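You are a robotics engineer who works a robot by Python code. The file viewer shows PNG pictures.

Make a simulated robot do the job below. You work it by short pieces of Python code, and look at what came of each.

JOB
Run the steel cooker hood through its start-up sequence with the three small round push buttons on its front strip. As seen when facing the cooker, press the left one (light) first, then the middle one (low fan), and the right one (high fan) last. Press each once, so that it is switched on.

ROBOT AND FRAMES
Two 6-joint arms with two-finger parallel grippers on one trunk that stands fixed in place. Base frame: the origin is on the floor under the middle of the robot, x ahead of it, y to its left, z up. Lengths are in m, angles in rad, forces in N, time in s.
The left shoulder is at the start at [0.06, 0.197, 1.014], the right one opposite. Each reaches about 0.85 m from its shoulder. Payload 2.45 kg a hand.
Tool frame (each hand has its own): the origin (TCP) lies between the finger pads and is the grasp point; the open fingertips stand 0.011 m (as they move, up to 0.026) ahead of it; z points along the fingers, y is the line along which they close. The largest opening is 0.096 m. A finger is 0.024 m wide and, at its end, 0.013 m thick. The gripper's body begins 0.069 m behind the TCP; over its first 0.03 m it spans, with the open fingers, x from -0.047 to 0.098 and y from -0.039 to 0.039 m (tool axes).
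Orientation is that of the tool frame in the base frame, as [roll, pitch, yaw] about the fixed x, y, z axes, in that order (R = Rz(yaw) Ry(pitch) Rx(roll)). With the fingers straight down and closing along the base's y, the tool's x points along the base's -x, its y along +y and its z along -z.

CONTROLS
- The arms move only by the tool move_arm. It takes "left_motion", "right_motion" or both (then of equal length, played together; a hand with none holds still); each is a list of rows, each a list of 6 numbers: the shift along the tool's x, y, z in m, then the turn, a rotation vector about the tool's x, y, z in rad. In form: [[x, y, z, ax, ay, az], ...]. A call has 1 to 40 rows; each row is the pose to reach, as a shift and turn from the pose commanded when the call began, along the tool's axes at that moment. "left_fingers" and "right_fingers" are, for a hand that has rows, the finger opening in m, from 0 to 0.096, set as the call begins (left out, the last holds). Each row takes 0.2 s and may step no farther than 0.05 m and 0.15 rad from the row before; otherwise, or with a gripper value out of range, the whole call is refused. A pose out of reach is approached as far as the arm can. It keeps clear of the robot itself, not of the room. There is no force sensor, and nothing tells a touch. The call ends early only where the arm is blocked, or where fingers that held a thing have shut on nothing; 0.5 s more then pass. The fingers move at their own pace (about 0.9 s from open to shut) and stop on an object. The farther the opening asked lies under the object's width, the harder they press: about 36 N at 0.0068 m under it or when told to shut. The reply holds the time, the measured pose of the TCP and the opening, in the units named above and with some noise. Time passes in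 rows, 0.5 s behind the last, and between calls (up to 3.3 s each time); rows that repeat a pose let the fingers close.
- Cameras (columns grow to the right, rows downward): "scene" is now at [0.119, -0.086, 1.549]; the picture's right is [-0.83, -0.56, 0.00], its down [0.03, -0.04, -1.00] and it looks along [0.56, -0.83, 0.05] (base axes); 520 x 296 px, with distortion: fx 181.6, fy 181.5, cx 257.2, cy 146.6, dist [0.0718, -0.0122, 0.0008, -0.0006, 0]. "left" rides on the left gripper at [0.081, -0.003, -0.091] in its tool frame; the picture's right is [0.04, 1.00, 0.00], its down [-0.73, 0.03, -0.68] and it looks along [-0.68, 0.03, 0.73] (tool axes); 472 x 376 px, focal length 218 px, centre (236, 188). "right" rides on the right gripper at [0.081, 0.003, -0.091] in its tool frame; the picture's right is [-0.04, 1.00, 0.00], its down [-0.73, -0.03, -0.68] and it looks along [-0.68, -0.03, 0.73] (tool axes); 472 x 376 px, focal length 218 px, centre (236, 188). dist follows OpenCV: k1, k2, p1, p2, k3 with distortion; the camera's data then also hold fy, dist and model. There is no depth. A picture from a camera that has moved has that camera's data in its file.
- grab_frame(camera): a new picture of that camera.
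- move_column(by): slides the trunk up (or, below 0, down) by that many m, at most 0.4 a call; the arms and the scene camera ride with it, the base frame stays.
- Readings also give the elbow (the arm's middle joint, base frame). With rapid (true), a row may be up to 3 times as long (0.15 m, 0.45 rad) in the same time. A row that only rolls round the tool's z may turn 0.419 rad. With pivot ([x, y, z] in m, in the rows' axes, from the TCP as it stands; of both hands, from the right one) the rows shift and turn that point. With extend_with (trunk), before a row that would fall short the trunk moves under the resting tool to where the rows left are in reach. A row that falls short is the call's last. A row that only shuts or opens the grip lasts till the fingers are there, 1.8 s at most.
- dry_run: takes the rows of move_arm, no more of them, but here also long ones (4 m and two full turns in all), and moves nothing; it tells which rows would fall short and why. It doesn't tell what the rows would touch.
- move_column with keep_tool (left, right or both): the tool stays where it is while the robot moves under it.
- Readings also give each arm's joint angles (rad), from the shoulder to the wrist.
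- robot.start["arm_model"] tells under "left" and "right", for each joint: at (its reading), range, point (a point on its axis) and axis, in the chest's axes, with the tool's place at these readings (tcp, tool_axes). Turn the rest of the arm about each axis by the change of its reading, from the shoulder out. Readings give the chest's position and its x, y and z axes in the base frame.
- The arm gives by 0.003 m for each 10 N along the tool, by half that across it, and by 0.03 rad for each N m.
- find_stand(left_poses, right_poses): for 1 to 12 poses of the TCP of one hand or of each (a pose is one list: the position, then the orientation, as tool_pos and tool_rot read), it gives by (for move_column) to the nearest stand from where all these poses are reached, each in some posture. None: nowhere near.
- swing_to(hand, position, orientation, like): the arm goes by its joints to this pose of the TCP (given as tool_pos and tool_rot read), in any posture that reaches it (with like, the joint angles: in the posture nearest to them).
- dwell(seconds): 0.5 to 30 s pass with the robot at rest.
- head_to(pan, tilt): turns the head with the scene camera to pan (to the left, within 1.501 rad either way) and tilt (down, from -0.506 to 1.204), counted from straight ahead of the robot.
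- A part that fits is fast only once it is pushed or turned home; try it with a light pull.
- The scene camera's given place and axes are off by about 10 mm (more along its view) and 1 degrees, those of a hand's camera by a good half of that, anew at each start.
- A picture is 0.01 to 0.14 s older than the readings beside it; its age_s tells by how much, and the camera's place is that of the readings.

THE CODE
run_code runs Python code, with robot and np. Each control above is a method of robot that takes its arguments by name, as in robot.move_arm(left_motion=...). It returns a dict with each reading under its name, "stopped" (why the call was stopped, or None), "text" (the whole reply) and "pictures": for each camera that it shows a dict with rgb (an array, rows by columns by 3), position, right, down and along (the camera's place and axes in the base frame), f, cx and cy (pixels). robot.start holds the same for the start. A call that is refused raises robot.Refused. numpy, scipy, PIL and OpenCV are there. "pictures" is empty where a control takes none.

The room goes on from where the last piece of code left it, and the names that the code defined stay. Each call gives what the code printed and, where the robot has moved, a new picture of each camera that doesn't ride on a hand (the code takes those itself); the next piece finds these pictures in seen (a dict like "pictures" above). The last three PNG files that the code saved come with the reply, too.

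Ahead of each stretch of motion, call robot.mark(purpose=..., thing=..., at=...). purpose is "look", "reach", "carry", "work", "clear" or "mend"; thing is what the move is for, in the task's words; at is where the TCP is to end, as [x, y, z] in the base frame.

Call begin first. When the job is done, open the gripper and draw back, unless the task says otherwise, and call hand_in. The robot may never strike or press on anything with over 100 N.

Request:
begin()

```text
The code runs in /workdir/runs/start0.
time: 0.0
left_tool_pos: [0.4153, 0.1973, 1.2524]
left_tool_rot: [3.141, 0.0, -3.14]
left_finger_gap: 0.096
left_joint angles: [-0.421, 0.284, 0.0, 0.967, -0.353, 2.012, 0.288]
left_elbow: [0.1743, 0.2559, 1.3229]
right_tool_pos: [0.5238, -0.1982, 1.0811]
right_tool_rot: [3.141, 0.002, -3.141]
right_finger_gap: 0.0959
right_joint angles: [-0.211, 0.482, 0.0, 1.239, -0.342, 1.501, 0.25]
right_elbow: [0.2443, -0.2566, 1.2891]
trunk travel left (down, up): [-0.489, 0.101]
chest position: [0.0012, -0.0005, 1.0118]
chest axes: [[1.0, 0.0, -0.0006], [0.0, 1.0, 0.0], [0.0006, 0.0, 1.0]]
head pan, tilt: [-0.977, -0.049]
at 0 s; pictures: scene
```

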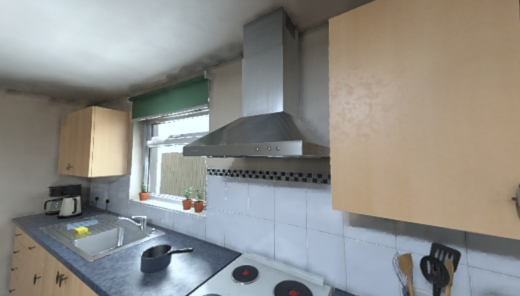

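```python
import cv2, json
from PIL import Image
s=robot.start
print({k:v for k,v in s.items() if k not in ('pictures',)})
def save(p,name,scale=2,crop=None):
    im=p['rgb'] if isinstance(p,dict) else p
    im=np.asarray(im).astype(np.uint8)
    if crop: im=im[crop[1]:crop[3],crop[0]:crop[2]]
    im=cv2.resize(im,None,fx=scale,fy=scale,interpolation=cv2.INTER_CUBIC)
    Image.fromarray(im).save(name)
P={}
for c in ['scene','left','right']:
    r=robot.grab_frame(camera=c)
    P[c]=r['pictures'][c]
    print(c,{k:v for k,v in P[c].items() if k!='rgb'})
save(P['scene'],'s.png',3)
save(P['left'],'l.png',2)
save(P['right'],'r.png',2)
```

```text
{'stopped': None, 'text': 'time: 0.0\nleft_tool_pos: [0.4153, 0.1973, 1.2524]\nleft_tool_rot: [3.141, 0.0, -3.14]\nleft_finger_gap: 0.096\nleft_joint angles: [-0.421, 0.284, 0.0, 0.967, -0.353, 2.012, 0.288]\nleft_elbow: [0.1743, 0.2559, 1.3229]\nright_tool_pos: [0.5238, -0.1982, 1.0811]\nright_tool_rot: [3.141, 0.002, -3.141]\nright_finger_gap: 0.0959\nright_joint angles: [-0.211, 0.482, 0.0, 1.239, -0.342, 1.501, 0.25]\nright_elbow: [0.2443, -0.2566, 1.2891]\ntrunk travel left (down, up): [-0.489, 0.101]\nchest position: [0.0012, -0.0005, 1.0118]\nchest axes: [[1.0, 0.0, -0.0006], [0.0, 1.0, 0.0], [0.0006, 0.0, 1.0]]\nhead pan, tilt: [-0.977, -0.049]', 'time': 0.0, 'left_tool_pos': [0.4153, 0.1973, 1.2524], 'left_tool_rot': [3.141, 0.0, -3.14], 'left_finger_gap': 0.096, 'left_joint angles': [-0.421, 0.284, 0.0, 0.967, -0.353, 2.012, 0.288], 'left_elbow': [0.1743, 0.2559, 1.3229], 'right_tool_pos': [0.5238, -0.1982, 1.0811], 'right_tool_rot': [3.141, 0.002, -3.141], 'right_finger_gap': 0.0959, 'right_joint angles': [-0.211, 0.482, 0.0, 1.239, -0.342, 1.501, 0.25], 'right_elbow': [0.2443, -0.2566, 1.2891], 'trunk travel left (down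, up)': [-0.489, 0.101], 'chest position': [0.0012, -0.0005, 1.0118], 'chest axes': [[1.0, 0.0, -0.0006], [0.0, 1.0, 0.0], [0.0006, 0.0, 1.0]], 'head pan, tilt': [-0.977, -0.049], 'arm_model': {'left': {'at': [-0.42115, 0.28466, 0.0, 0.96761, -0.35343, 2.01184, 0.28868], 'range': [[-2.25147, 2.25147], [-1.46608, 2.05949], [0.0, 0.0], [0.03491, 2.56563], [-2.86234, 2.86234], [-2.00713, 2.00713], [-3.00197, 3.00197]], 'point': [[0.0595, 0.143, -0.147], [0.0594, 0.1972, 0.0015], [0.0851, 0.2194, 0.096], [0.1761, 0.2548, 0.312], [0.245, 0.2471, 0.3812], [0.4131, 0.1972, 0.4641], [0.4132, 0.1972, 0.3941]], 'axis': [[-0.0005, 0.3429, 0.9394], [0.409, 0.8573, -0.3127], [0.0, 0.0, 0.0], [0.409, 0.8573, -0.3127], [-0.8665, 0.2573, -0.4278], [0.2846, 0.9586, 0.0001], [-0.001, 0.0002, 1.0]], 'slides': [False, False, False, False, False, False, False], 'tcp': [0.4133, 0.1972, 0.2425], 'tool_axes': [[-1.0, 0.0, -0.001], [0.0, 1.0, -0.0002], [0.001, -0.0002, -1.0]]}, 'right': {'at': [-0.21136, 0.48136, 0.0, 1.23988, -0.34226, 1.50098, 0.24941], 'range': [[-2.25147, 2.25147], [-1.46608, 2.05949], [0.0, 0.0], [0.03491, 2.56563], [-2.86234, 2.86234], [-2.00713, 2.00713], [-3.00197, 3.00197]], 'point': [[0.0595, -0.143, -0.147], [0.0594, -0.1972, 0.0015], [0.1048, -0.2186, 0.0885], [0.2416, -0.2566, 0.2784], [0.335, -0.2451, 0.3054], [0.5225, -0.1973, 0.292], [0.5225, -0.1973, 0.222]], 'axis': [[0.0005, 0.3429, -0.9394], [-0.21, 0.9185, 0.3352], [0.0, 0.0, 0.0], [-0.21, 0.9185, 0.3352], [0.9668, 0.2462, -0.0691], [-0.2468, 0.9691, 0.0003], [0.0005, 0.0004, -1.0]], 'slides': [False, False, False, False, False, False, False], 'tcp': [0.5226, -0.1972, 0.0704], 'tool_axes': [[-1.0, 0.0, -0.0005], [0.0, 1.0, 0.0004], [0.0005, 0.0004, -1.0]]}}}
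scene {'position': array([ 0.119, -0.086,  1.549]), 'right': array([-8.290e-01, -5.592e-01,  5.000e-04]), 'down': array([ 0.0267, -0.0405, -0.9988]), 'along': array([ 0.5586, -0.828 ,  0.0485]), 'f': 181.6, 'cx': 257.2, 'cy': 146.6, 'fy': 181.5, 'dist': array([ 0.0718, -0.0122,  0.0008, -0.0006,  0.    ]), 'model': 'radial', 'age_s': 0.039}
left {'position': array([0.3337, 0.1944, 1.3434]), 'right': array([-3.970e-02,  9.992e-01,  8.000e-04]), 'down': array([0.7337, 0.0286, 0.6788]), 'along': array([ 0.6783,  0.0276, -0.7343]), 'f': 218.0, 'cx': 236.0, 'cy': 188.0, 'age_s': 0.049}
right {'position': array([ 0.4413, -0.194 ,  1.1706]), 'right': array([4.020e-02, 9.992e-01, 7.000e-04]), 'down': array([ 0.735 , -0.0301,  0.6774]), 'along': array([ 0.6769, -0.0268, -0.7356]), 'f': 218.0, 'cx': 236.0, 'cy': 188.0, 'age_s': 0.053}
at 0 s; pictures: s.png, l.png, r.png
```

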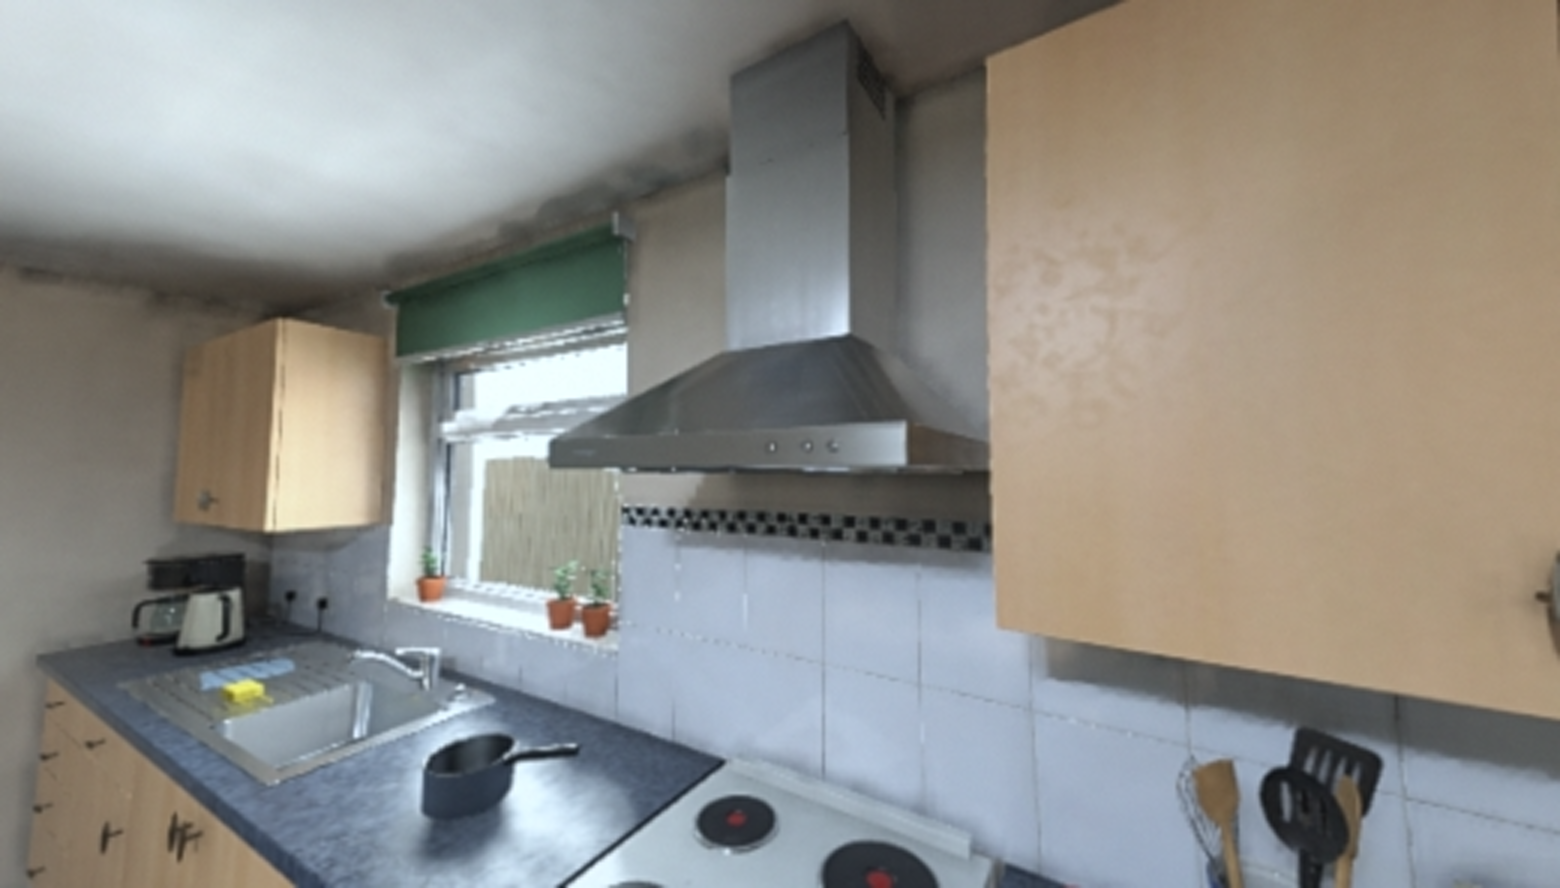

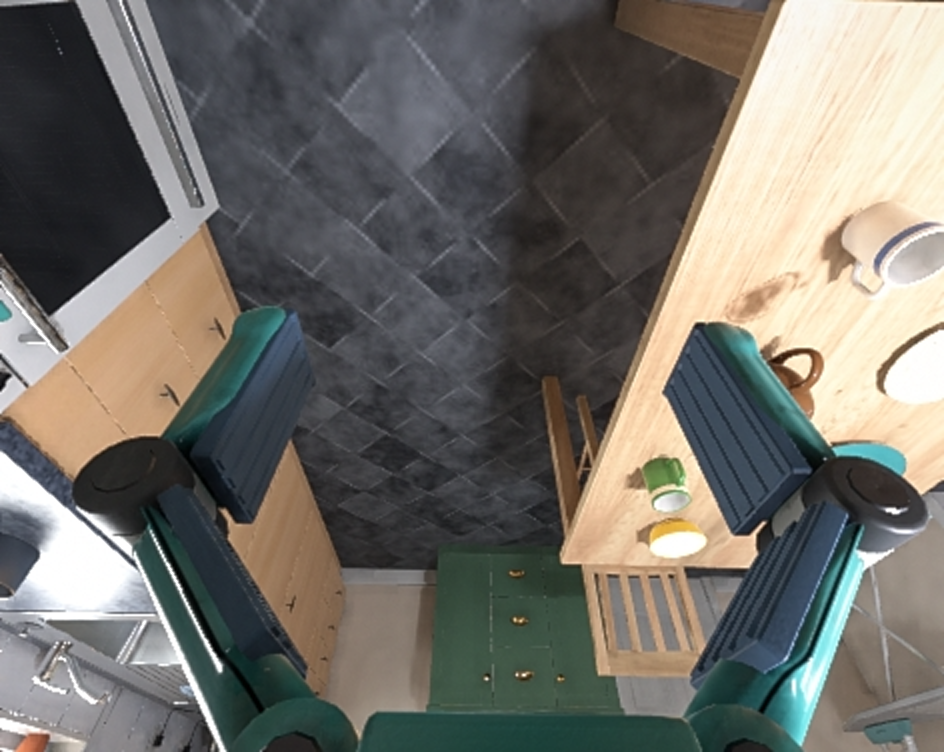

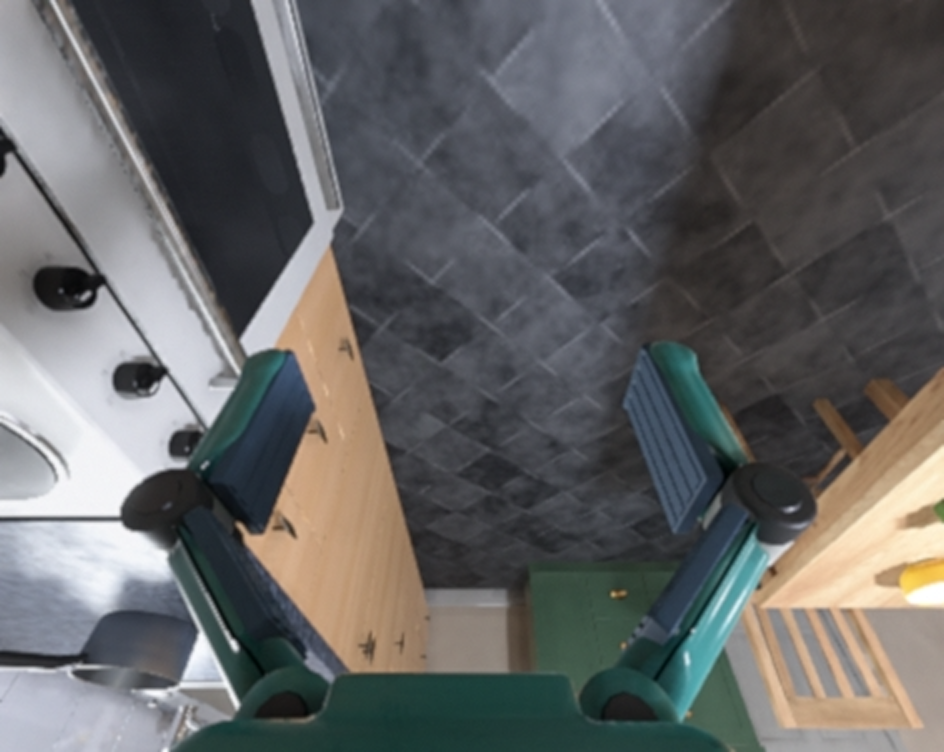

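```python
def ray(p,u,v):
    if 'dist' in p and p['dist'] is not None:
        K=np.array([[p['f'],0,p['cx']],[0,p.get('fy',p['f']),p['cy']],[0,0,1]])
        x,y=cv2.undistortPoints(np.array([[[u,v]]],float),K,np.array(p['dist'],float))[0,0]
    else:
        x,y=(u-p['cx'])/p['f'],(v-p['cy'])/p['f']
    d=np.array(p['along'])+x*np.array(p['right'])+y*np.array(p['down'])
    return d/np.linalg.norm(d)
def avg(c,n=8):
    ps=[robot.grab_frame(camera=c)['pictures'][c] for i in range(n)]
    p=dict(ps[-1]); p['rgb']=np.mean([q['rgb'].astype(float) for q in ps],0)
    for k in ['position','right','down','along']: p[k]=np.mean([q[k] for q in ps],0)
    return p
S0=avg('scene')
save(S0,'s.png',10,(175,125,335,175))
save(S0,'s2.png',24,(250,135,310,162))
for n,(u,v) in dict(L=(183,151),R=(301.5,148),b1=(256.8,148.7),b2=(269,148.4),b3=(277.5,148.2)).items():
    d=ray(S0,u,v); print(n,d,d/-d[1])
```

```text
L [ 0.82869472 -0.55923982  0.02271293] [ 1.48182351 -1.          0.04061393]
R [ 0.34722829 -0.9369342   0.03983482] [ 0.3706005  -1.          0.04251613]
b1 [ 0.56070415 -0.82719176  0.03694099] [ 0.67784059 -1.          0.04465831]
b2 [ 0.50393086 -0.86288328  0.03855045] [ 0.58400814 -1.          0.04467632]
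b3 [ 0.4633411  -0.88529831  0.03952132] [ 0.52337285 -1.          0.04464181]
at 0 s; pictures: s.png, s2.png
```

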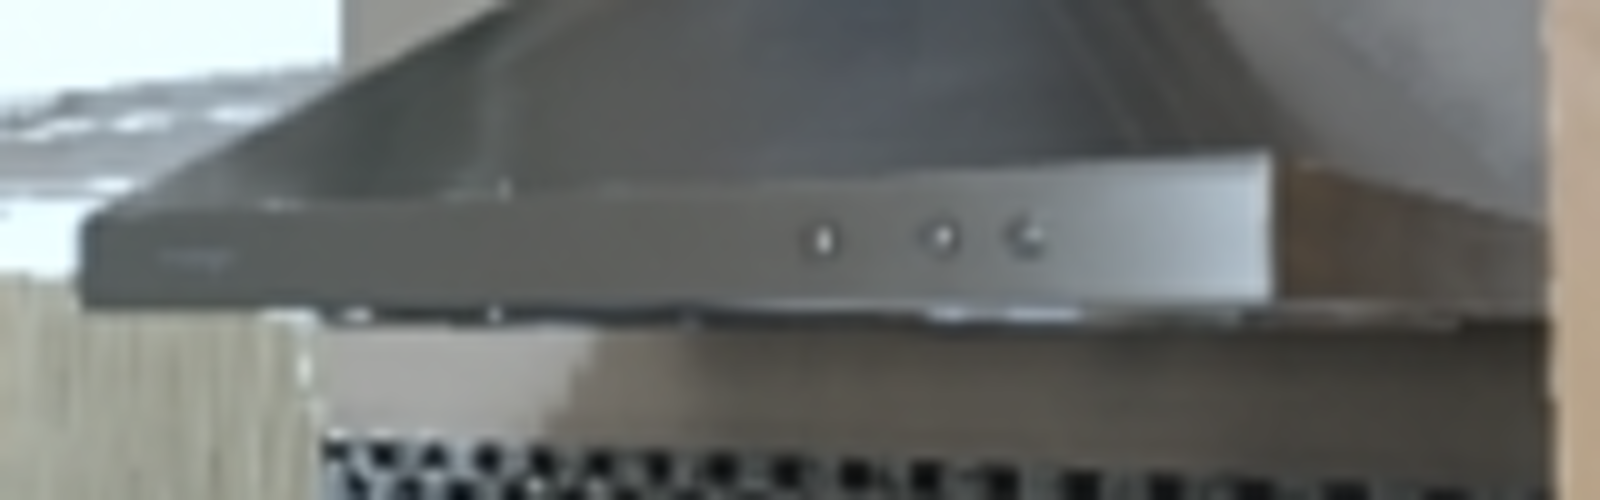

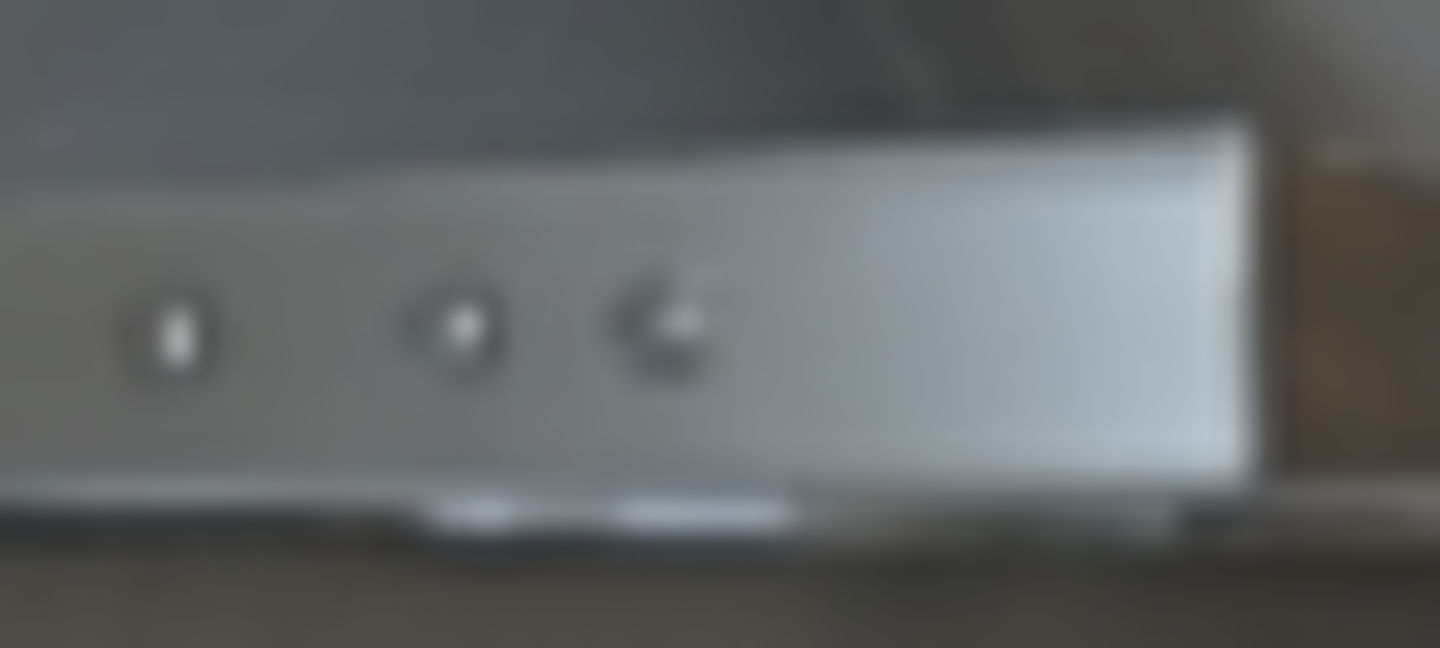

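```python
from scipy.spatial.transform import Rotation as Rot
def toolR(up=0,yaw=0,roll=0):
    # z to -y, leaning up by 'up' and toward +x by 'yaw' (deg); roll 0: camera (tool x) below
    u,yw=np.radians([up,yaw])
    z=np.array([np.sin(yw)*np.cos(u),-np.cos(yw)*np.cos(u),np.sin(u)])
    x=np.array([0,0,-1.]);x-=z*(x@z);x/=np.linalg.norm(x)
    R=np.c_[x,np.cross(z,x),z]
    return R@Rot.from_rotvec([0,0,np.radians(roll)]).as_matrix()
def rpy(R): return list(Rot.from_matrix(R).as_euler('xyz'))
B=[np.array([x,-0.626,1.573]) for x in (0.485,0.434,0.402)]
for up,yaw in [(0,0),(5,0),(10,0),(15,0),(20,0),(0,10),(0,15),(5,5),(10,10),(30,0)]:
    R=toolR(up,yaw)
    poses=[list(b-R[:,2]*d)+rpy(R) for b in B for d in (0.02,0.07)]
    try:
        r=robot.find_stand(right_poses=[[float(a) for a in p] for p in poses]); print(up,yaw,r['text'])
    except Exception as e: print(up,yaw,e)
```

```text
solution.py:74: UserWarning: Gimbal lock detected. Setting third angle to zero since it is not possible to uniquely determine all angles.
0 0 by: None
5 0 by: None
10 0 by: None
15 0 by: None
20 0 by: None
0 10 by: None
0 15 by: None
5 5 by: None
10 10 by: None
30 0 by: 0.1
at 0 s; pictures: scene
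```

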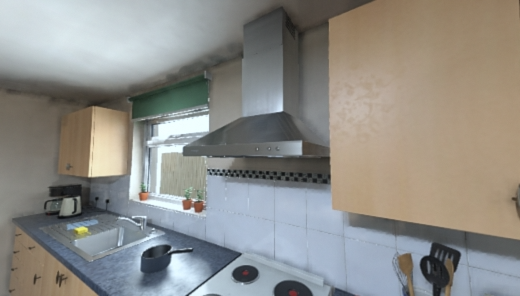

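```python
robot.mark(purpose="reach",thing="left button (light) of the cooker hood",at=[0.5238,-0.1982,1.181])
r=robot.move_column(by=0.1); print(r['text'])
S1=avg('scene')
print({k:v for k,v in S1.items() if k!='rgb'})
save(S1,'s.png',3)
save(S1,'s1.png',10,(175,150,335,200))
save(S1,'s2.png',24,(250,165,310,195))
```

```text
time: 1.7
left_tool_pos: [0.4152, 0.1987, 1.3521]
left_tool_rot: [3.141, -0.002, -3.14]
left_finger_gap: 0.096
left_joint angles: [-0.419, 0.284, 0.0, 0.969, -0.353, 2.011, 0.288]
left_elbow: [0.1776, 0.2561, 1.4228]
right_tool_pos: [0.5244, -0.1968, 1.18]
right_tool_rot: [3.141, 0.0, -3.141]
right_finger_gap: 0.0959
right_joint angles: [-0.211, 0.482, 0.0, 1.243, -0.342, 1.499, 0.251]
right_elbow: [0.2398, -0.2566, 1.3895]
trunk travel left (down, up): [-0.589, 0.001]
chest position: [0.0014, 0.0004, 1.1126]
chest axes: [[1.0, 0.0, -0.0009], [0.0, 1.0, 0.0], [0.0009, 0.0, 1.0]]
head pan, tilt: [-0.977, -0.049]
{'position': array([ 0.1194, -0.0861,  1.649 ]), 'right': array([-8.290e-01, -5.592e-01,  7.000e-04]), 'down': array([ 0.0264, -0.0404, -0.9988]), 'along': array([ 0.5586, -0.828 ,  0.0483]), 'f': 181.6, 'cx': 257.2, 'cy': 146.6, 'fy': 181.5, 'dist': array([ 0.0718, -0.0122,  0.0008, -0.0006,  0.    ]), 'model': 'radial', 'age_s': 0.038}
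at 2 s; pictures: scene, s.png, s1.png, s2.png
```

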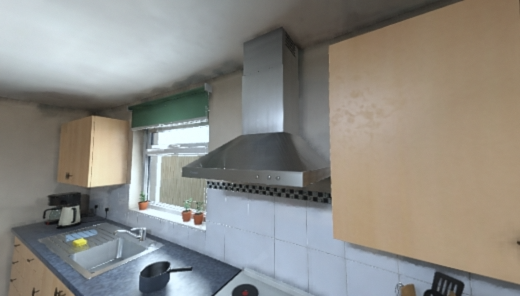

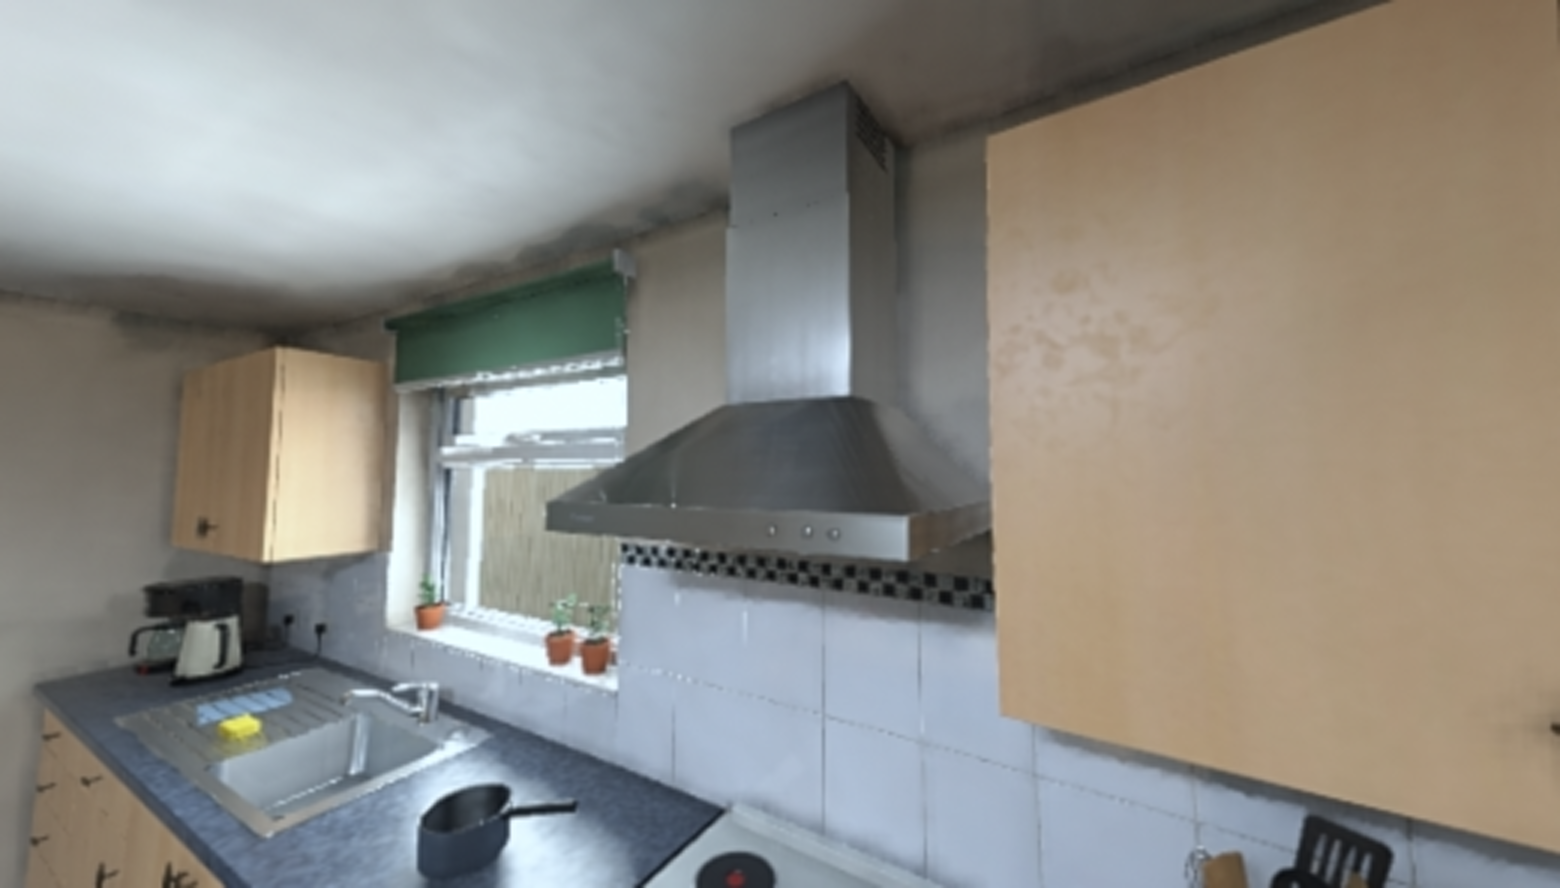

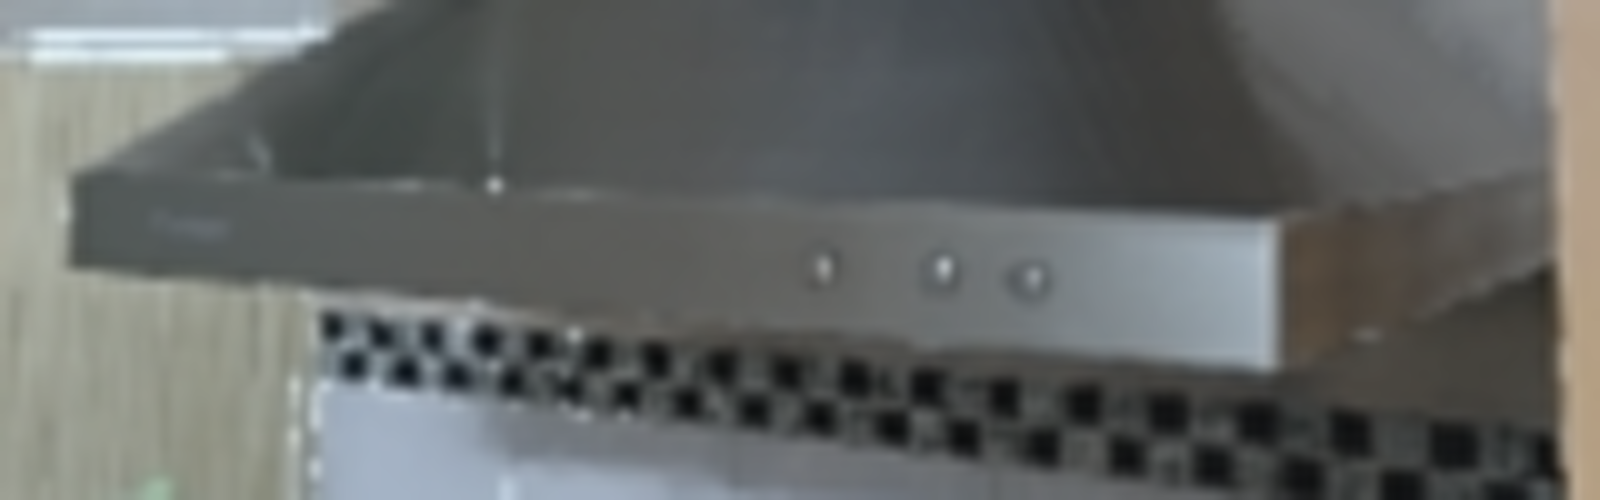

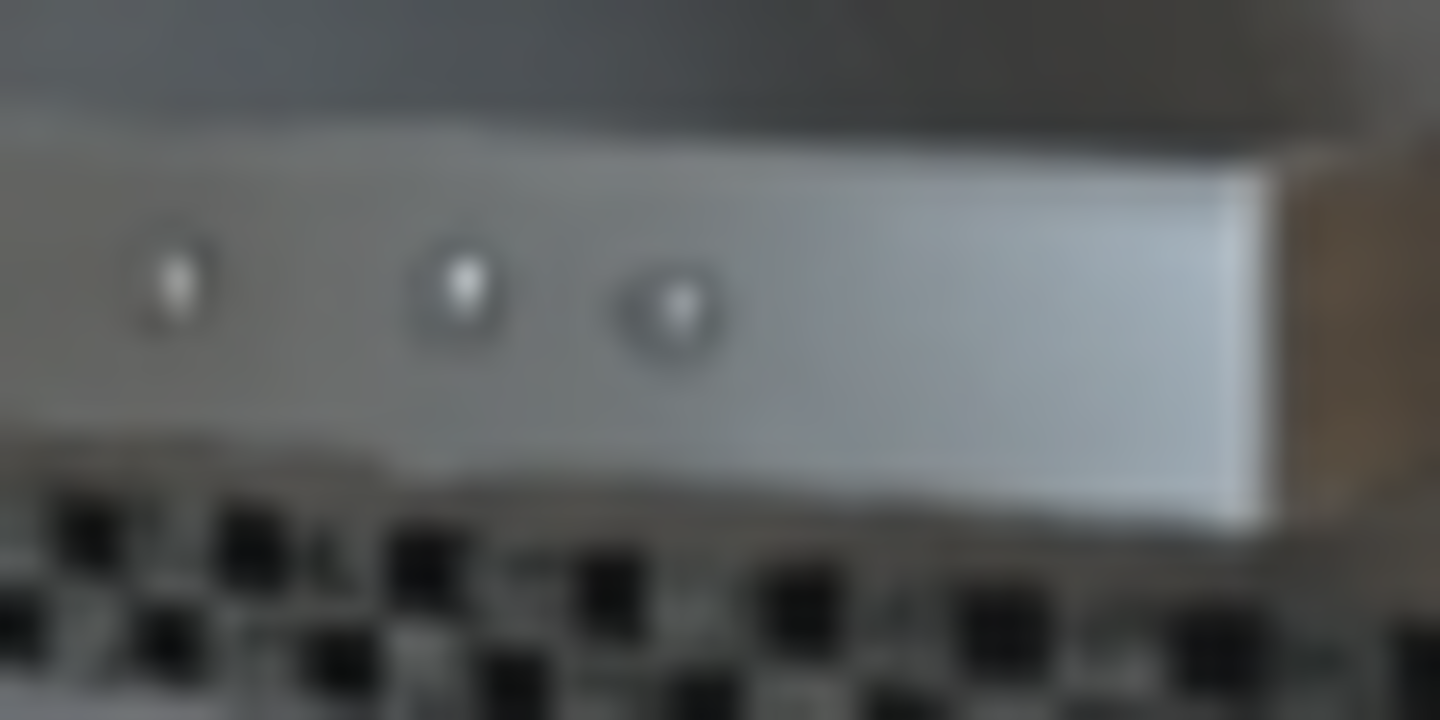

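```python
def tri(obs):
    A=np.zeros((3,3));b=np.zeros(3)
    for p,u,v in obs:
        d=ray(p,u,v);M=np.eye(3)-np.outer(d,d);A+=M;b+=M@p['position']
    return np.linalg.solve(A,b)
def px(x,y,s,ox,oy): return ((x+.5)/s-.5+ox,(y+.5)/s-.5+oy)
pts=dict(b1=((172,334),(174,283)),b2=((457,328),(458,297)),b3=((665,326),(670,313)),RT=((1252,122),(1275,168)),RB=((1252,490),(1275,530)))
T={}
for n,(a,b) in pts.items():
    T[n]=tri([(S0,*px(*a,24,250,135)),(S1,*px(*b,24,250,165))]);print(n,T[n])
for n,(a,b) in dict(LT=((82,215),(72,175)),LB=((80,308),(70,268))).items():
    T[n]=tri([(S0,*px(*a,10,175,125)),(S1,*px(*b,10,175,150))]);print(n,T[n])
for n,(a,b) in dict(cupT=((987,58),(987,137)),cupB=((998,628),(1002,715))).items():
    T[n]=tri([(S0,*px(*a,3,0,0)),(S1,*px(*b,3,0,0))]);print(n,T[n])
M=robot.start['arm_model']['right']
chest=np.array([0.0013,0,1.112])
def fk(q,full=False):
    R=np.eye(3);t=np.zeros(3);P=[]
    for i in range(7):
        a=np.array(M['axis'][i]);p=np.array(M['point'][i])
        P.append(R@p+t+chest)
        if np.linalg.norm(a)<.5: continue
        Ri=Rot.from_rotvec(a/np.linalg.norm(a)*(q[i]-M['at'][i])).as_matrix()
        t=t+R@(p-Ri@p);R=R@Ri
    Rt=R@Rot.from_matrix(np.array(M['tool_axes']).T).as_matrix()
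    pt=R@np.array(M['tcp'])+t+chest
    return (pt,Rt,P) if full else (pt,Rt)
from scipy.optimize import least_squares
idx=[0,1,3,4,5,6]
lo=np.array(M['range'])[idx,0];hi=np.array(M['range'])[idx,1]
def ik(p,R,q0):
    def f(x):
        q=np.zeros(7);q[idx]=x;a,b=fk(q)
        return np.r_[a-p,0.3*Rot.from_matrix(b@R.T).as_rotvec()]
    s=least_squares(f,np.clip(np.array(q0)[idx],lo+1e-3,hi-1e-3),bounds=(lo,hi))
    q=np.zeros(7);q[idx]=s.x
    return q,np.linalg.norm(s.fun)
qn=np.array(r['right_joint angles']);print(fk(qn))
rng=np.random.default_rng(0)
def iks(p,R,n=10):
    out=[];best=1
    for k in range(n):
        q0=np.zeros(7);q0[idx]=rng.uniform(lo,hi)
        if k==0:q0=qn
        q,e=ik(p,R,q0);best=min(best,e)
        if e<1e-4 and not any(np.abs(q-o).max()<.02 for o in out): out.append(q)
    return out,best
np.set_printoptions(precision=4,suppress=True,linewidth=160)
for up,yaw in [(0,0),(10,0),(20,0),(30,0),(0,20),(10,10),(15,15)]:
    R=toolR(up,yaw);p=T['b1']-R[:,2]*0.022
    o,b=iks(p,R,6);print(up,yaw,round(b,4),np.linalg.norm(p-R[:,2]*.2216-chest-np.array(M['point'][1])));[print('  ',q) for q in o]
```

```text
b1 [ 0.48737444 -0.62883695  1.5742008 ]
b2 [ 0.44251919 -0.63647727  1.57438307]
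b3 [ 0.40988495 -0.63958381  1.57406581]
RT [ 0.32251531 -0.6394392   1.59900358]
RB [ 0.32719384 -0.65018504  1.55074649]
LT [ 0.90438461 -0.61279575  1.59414396]
LB [ 0.91010691 -0.61684108  1.54977568]
cupT [ 0.28088074 -0.8126469   2.06986492]
cupB [ 0.27366061 -0.80262566  1.35588254]
(array([ 0.52369979, -0.1969268 ,  1.18122684]), array([[-9.99999016e-01,  6.87793234e-04, -1.22288114e-03],
       [ 6.87363540e-04,  9.99999702e-01,  3.51763533e-04],
       [ 1.22312271e-03,  3.50922622e-04, -9.99999190e-01]]))
0 0 0.0256 0.6554801309794956
10 0 0.0028 0.6275931036773961
20 0 0.0 0.6046229058289109
   [ 0.1421  0.4571  0.      0.7326 -2.2046  1.2236  1.356 ]
   [ 0.1423  0.4566  0.      0.7337  0.9368 -1.224  -1.7851]
30 0 0.0 0.5878787933710546
   [ 0.2104  0.4157  0.      0.9168 -2.4197  1.2538  1.5746]
   [ 0.2105  0.4153  0.      0.9176  0.7217 -1.2542 -1.5667]
0 20 0.0 0.6092936458745724
   [ 0.0943  0.2948  0.      0.668  -1.5971  1.0101  0.9238]
   [ 0.0945  0.2943  0.      0.6693  1.5441 -1.0101 -2.2169]
10 10 0.0 0.6012242053230045
   [ 0.1038  0.3437  0.      0.7749 -1.9524  1.105   1.2217]
   [ 0.1039  0.3433  0.      0.7759  1.1889 -1.1053 -1.9193]
15 15 0.0 0.5776499176015694
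   [ 0.1509  0.2327  0.      1.0088 -2.0805  1.0143  1.4255]
   [ 0.1511  0.2324  0.      1.0095  1.0608 -1.0145 -1.7157]
at 2 s; pictures: none, as the robot has not moved
```

```python
def pose_of(r):
    return np.array(r['right_tool_pos']),Rot.from_euler('xyz',r['right_tool_rot']).as_matrix()
cur=pose_of(r)
def row(p,R,c=None):
    c=c or cur
    return [float(a) for a in np.r_[c[1].T@(p-c[0]),Rot.from_matrix(c[1].T@R).as_rotvec()]]
for up,yaw in [(10,3),(15,3),(20,3),(25,3),(0,20),(0,25),(10,10),(12,12),(15,15)]:
    R=toolR(up,yaw);p=T['b1']-R[:,2]*0.022
    d=robot.dry_run(right_motion=[row(p-R[:,2]*0.06,R),row(p,R)])
    print(up,yaw,d['text'], robot.find_stand(right_poses=[[float(a) for a in list(p)+rpy(R)]])['text'])
```

```text
10 3 every row is in reach by: None
15 3 every row is in reach by: None
20 3 every row is in reach by: None
25 3 every row is in reach by: 0.0
0 20 every row is in reach by: None
0 25 every row is in reach by: None
10 10 every row is in reach by: None
12 12 every row is in reach by: 0.0
15 15 every row is in reach by: 0.0
at 2 s; pictures: scene
```

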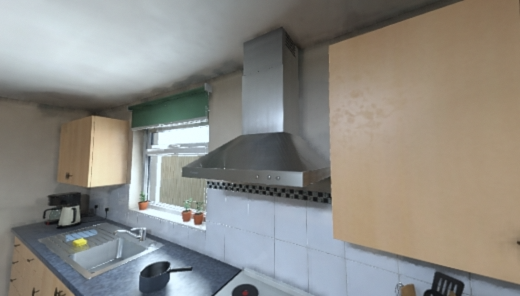

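```python
RP=toolR(20,4)
nrm=np.array([np.sin(np.radians(3)),-np.cos(np.radians(3)),0])
tipT=np.array([0.009,0,0.025])
p1=T['b1']+np.array([0,-0.004,0])-RP@tipT-nrm*0.07
q1,e=ik(p1,RP,[0.14,0.45,0,0.8,-2.2,1.22,1.35]);print(p1,q1,e)
print(ik(p1+nrm*0.075,RP,q1))
N=16;rows=[];prev=cur
for k in range(1,N+1):
    t=k/N;s=0.5*t+0.5*(3*t*t-2*t**3) if False else None
N=22
for k in range(1,N+1):
    t=k/N
    a=0.2;v=1/(1-a)
    s=v*t*t/(2*a) if t<a else (v*(t-a/2) if t<1-a else 1-v*(1-t)**2/(2*a))
    p,R=fk(qn+s*(q1-qn))
    print(p,round(np.linalg.norm(p-prev[0]),3),round(Rot.from_matrix(prev[1].T@R).magnitude(),3));prev=(p,R)
    rows.append(row(p,R))
d=robot.dry_run(right_motion=rows);print(d['text'])
if 'every row' in d['text']:
    robot.mark(purpose="reach",thing="left button (light) of the cooker hood",at=[float(a) for a in p1])
    r=robot.move_arm(right_motion=rows,right_fingers=0.0);print(r['text'])
    cur=(p1,RP)
    H1=avg('right');S2=avg('scene');r1=r
    print(pose_of(r),cur)
    save(H1,'r.png',3);save(S2,'s.png',3)
```

```text
[ 0.4819 -0.5364  1.5741] [-0.0206  0.3134  0.      1.0303 -2.2481  1.376   1.4044] 1.7793698801102831e-09
(array([ 0.1498,  0.3995,  0.    ,  0.7967, -2.1915,  1.1573,  1.3847]), np.float64(9.903341478135781e-13))
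[ 0.5248 -0.2003  1.1819] 0.004 0.016
[ 0.528  -0.2105  1.184 ] 0.011 0.046
[ 0.5331 -0.2275  1.1884] 0.018 0.076
[ 0.5397 -0.2512  1.1958] 0.026 0.107
[ 0.5469 -0.2804  1.2073] 0.032 0.132
[ 0.5529 -0.3096  1.2215] 0.033 0.135
[ 0.5574 -0.3381  1.2382] 0.033 0.135
[ 0.5604 -0.3656  1.2571] 0.034 0.135
[ 0.5618 -0.3918  1.2781] 0.034 0.135
[ 0.5615 -0.4164  1.3011] 0.034 0.134
[ 0.5596 -0.4393  1.3257] 0.034 0.134
[ 0.5559 -0.4601  1.3518] 0.034 0.133
[ 0.5507 -0.4788  1.3791] 0.033 0.133
[ 0.5439 -0.495   1.4073] 0.033 0.132
[ 0.5358 -0.5087  1.4361] 0.033 0.131
[ 0.5263 -0.5197  1.4653] 0.033 0.13
[ 0.5157 -0.528   1.4945] 0.032 0.129
[ 0.5044 -0.5335  1.5229] 0.031 0.125
[ 0.4948 -0.5359  1.5456] 0.025 0.1
[ 0.4877 -0.5365  1.5616] 0.017 0.071
[ 0.4833 -0.5365  1.571 ] 0.01 0.042
[ 0.4819 -0.5364  1.5741] 0.003 0.014
every row is in reach
time: 7.2
left_tool_pos: [0.4147, 0.1982, 1.3522]
left_tool_rot: [3.141, 0.0, -3.14]
left_finger_gap: 0.096
left_joint angles: [-0.421, 0.284, 0.0, 0.97, -0.353, 2.011, 0.29]
left_elbow: [0.1776, 0.2561, 1.4228]
right_tool_pos: [0.4797, -0.5373, 1.5767]
right_tool_rot: [0.004, 1.221, -1.495]
right_finger_gap: 0.0
right_joint angles: [-0.021, 0.314, 0.0, 1.016, -2.248, 1.368, 1.395]
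right_elbow: [0.1988, -0.3005, 1.4038]
right joints allow a turn about the tool's z of: [1.571, -4.363]
trunk travel left (down, up): [-0.589, 0.001]
chest position: [0.0011, 0.0004, 1.1126]
chest axes: [[1.0, 0.0, -0.0005], [0.0, 1.0, 0.0], [0.0005, 0.0, 1.0]]
head pan, tilt: [-0.977, -0.049]
(array([ 0.4797, -0.5373,  1.5767]), array([[ 0.026 ,  0.9974,  0.0671],
       [-0.3417,  0.072 , -0.937 ],
       [-0.9394,  0.0014,  0.3427]])) (array([ 0.4819, -0.5364,  1.5741]), array([[ 0.0239,  0.9976,  0.0655],
       [-0.3412,  0.0698, -0.9374],
       [-0.9397,  0.    ,  0.342 ]]))
at 7 s; pictures: scene, r.png, s.png
```

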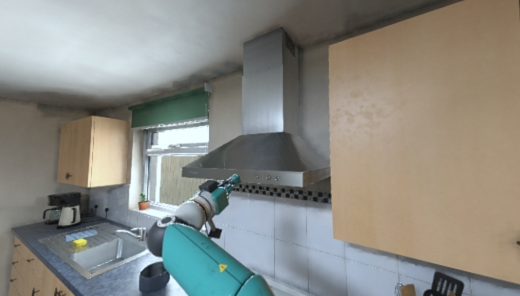

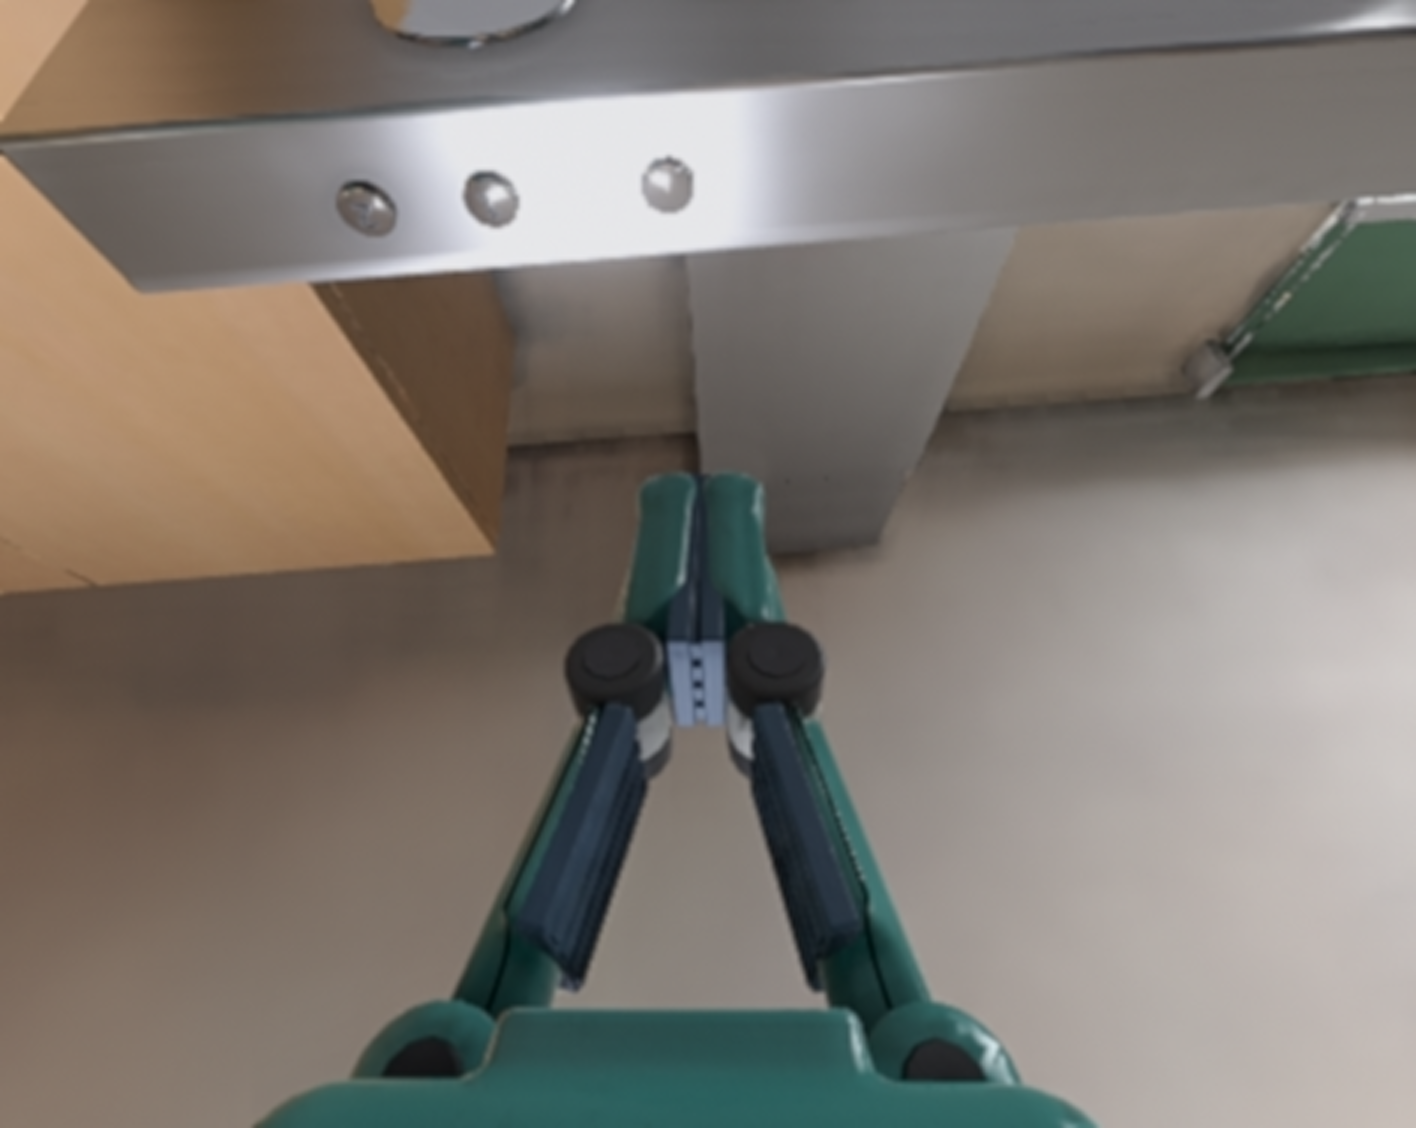

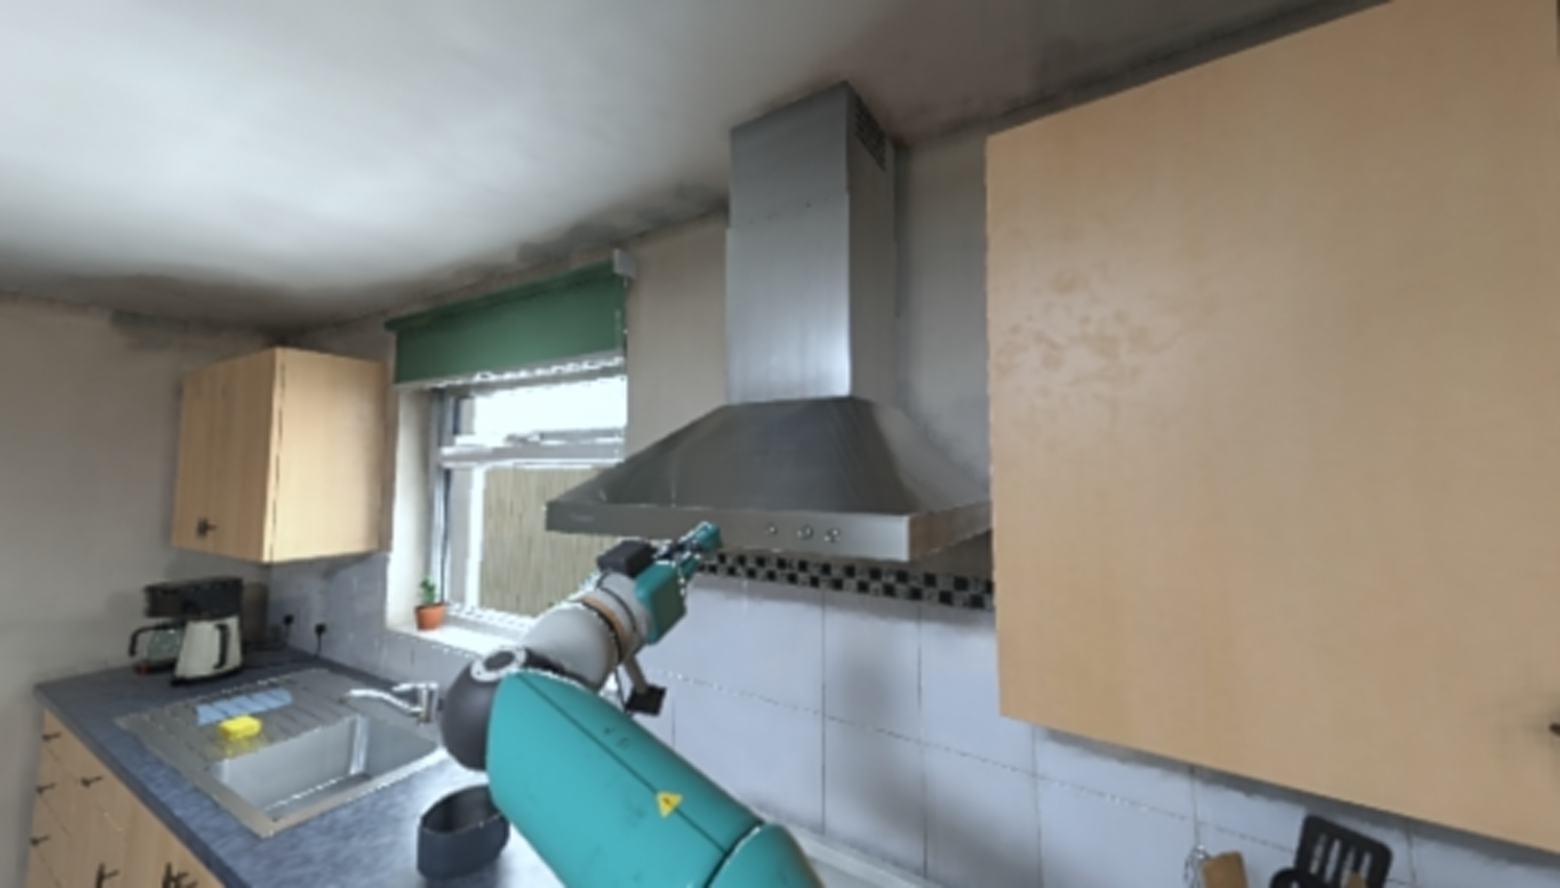

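```python
def proj(p,X):
    d=np.array(X)-p['position'];x,y,z=d@p['right'],d@p['down'],d@p['along']
    if 'dist' in p:
        K=np.array([[p['f'],0,p['cx']],[0,p['fy'],p['cy']],[0,0,1]])
        return cv2.projectPoints(np.array([[x,y,z]]),np.zeros(3),np.zeros(3),K,np.array(p['dist'],float))[0][0,0]
    return np.array([p['cx']+p['f']*x/z,p['cy']+p['f']*y/z])
g=robot.grab_frame(camera='right');print(g.keys());print(g['text'])
print({k:v for k,v in H1.items() if k!='rgb'})
hp=dict(b1=(667,184),b2=(491,198),b3=(366,208),RT=(138,292),RB=(0,148))
for n in hp:
    a,b=pts[n]
    X=tri([(S0,*px(*a,24,250,135)),(S1,*px(*b,24,250,165)),(H1,*px(*hp[n],3,0,0))]);print(n,X,proj(H1,X)*3+1,hp[n])
pm,Rm=pose_of(r1)
for t in [(0.012,0,0.026),(0.012,0.013,0.026),(0.012,-0.013,0.026),(0,0,0.026),(-0.012,0,0.026),(0,0,0)]:
    print(t,proj(H1,pm+Rm@t),proj(S2,pm+Rm@t))
save(H1,'a.png',10,(100,30,250,100));save(H1,'b.png',12,(190,140,280,220));save(S2,'c.png',16,(200,160,290,215))
```

```text
dict_keys(['stopped', 'text', 'taken', 'pictures'])
taken
{'position': array([ 0.4794, -0.4802,  1.4692]), 'right': array([0.9957, 0.0841, 0.039 ]), 'down': array([-0.0926,  0.8862,  0.454 ]), 'along': array([ 0.0036, -0.4557,  0.8902]), 'f': 218.0, 'cx': 236.0, 'cy': 188.0, 'age_s': 0.054}
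b1 [ 0.4837 -0.6291  1.5716] [691.6982 211.862 ] (667, 184)
b2 [ 0.439  -0.6342  1.5724] [510.192  217.9003] (491, 198)
b3 [ 0.4069 -0.6367  1.5724] [382.4727 223.336 ] (366, 208)
RT [ 0.3251 -0.6489  1.5976] [150.3225 301.1564] (138, 292)
RB [ 0.3264 -0.6471  1.5517] [ -7.8047 142.0575] (0, 148)
(0.012, 0, 0.026) [234.7695 141.4503] [247.2552 178.2932]
(0.012, 0.013, 0.026) [256.182  140.7231] [243.9545 178.0462]
(0.012, -0.013, 0.026) [213.4742 142.1735] [250.6269 178.5473]
(0, 0, 0.026) [235.5757 157.7502] [246.5865 174.9343]
(-0.012, 0, 0.026) [236.2935 172.2626] [245.9109 171.5452]
(0, 0, 0) [235.4432 184.7317] [242.2959 178.5321]
at 7 s; pictures: a.png, b.png, c.png
```

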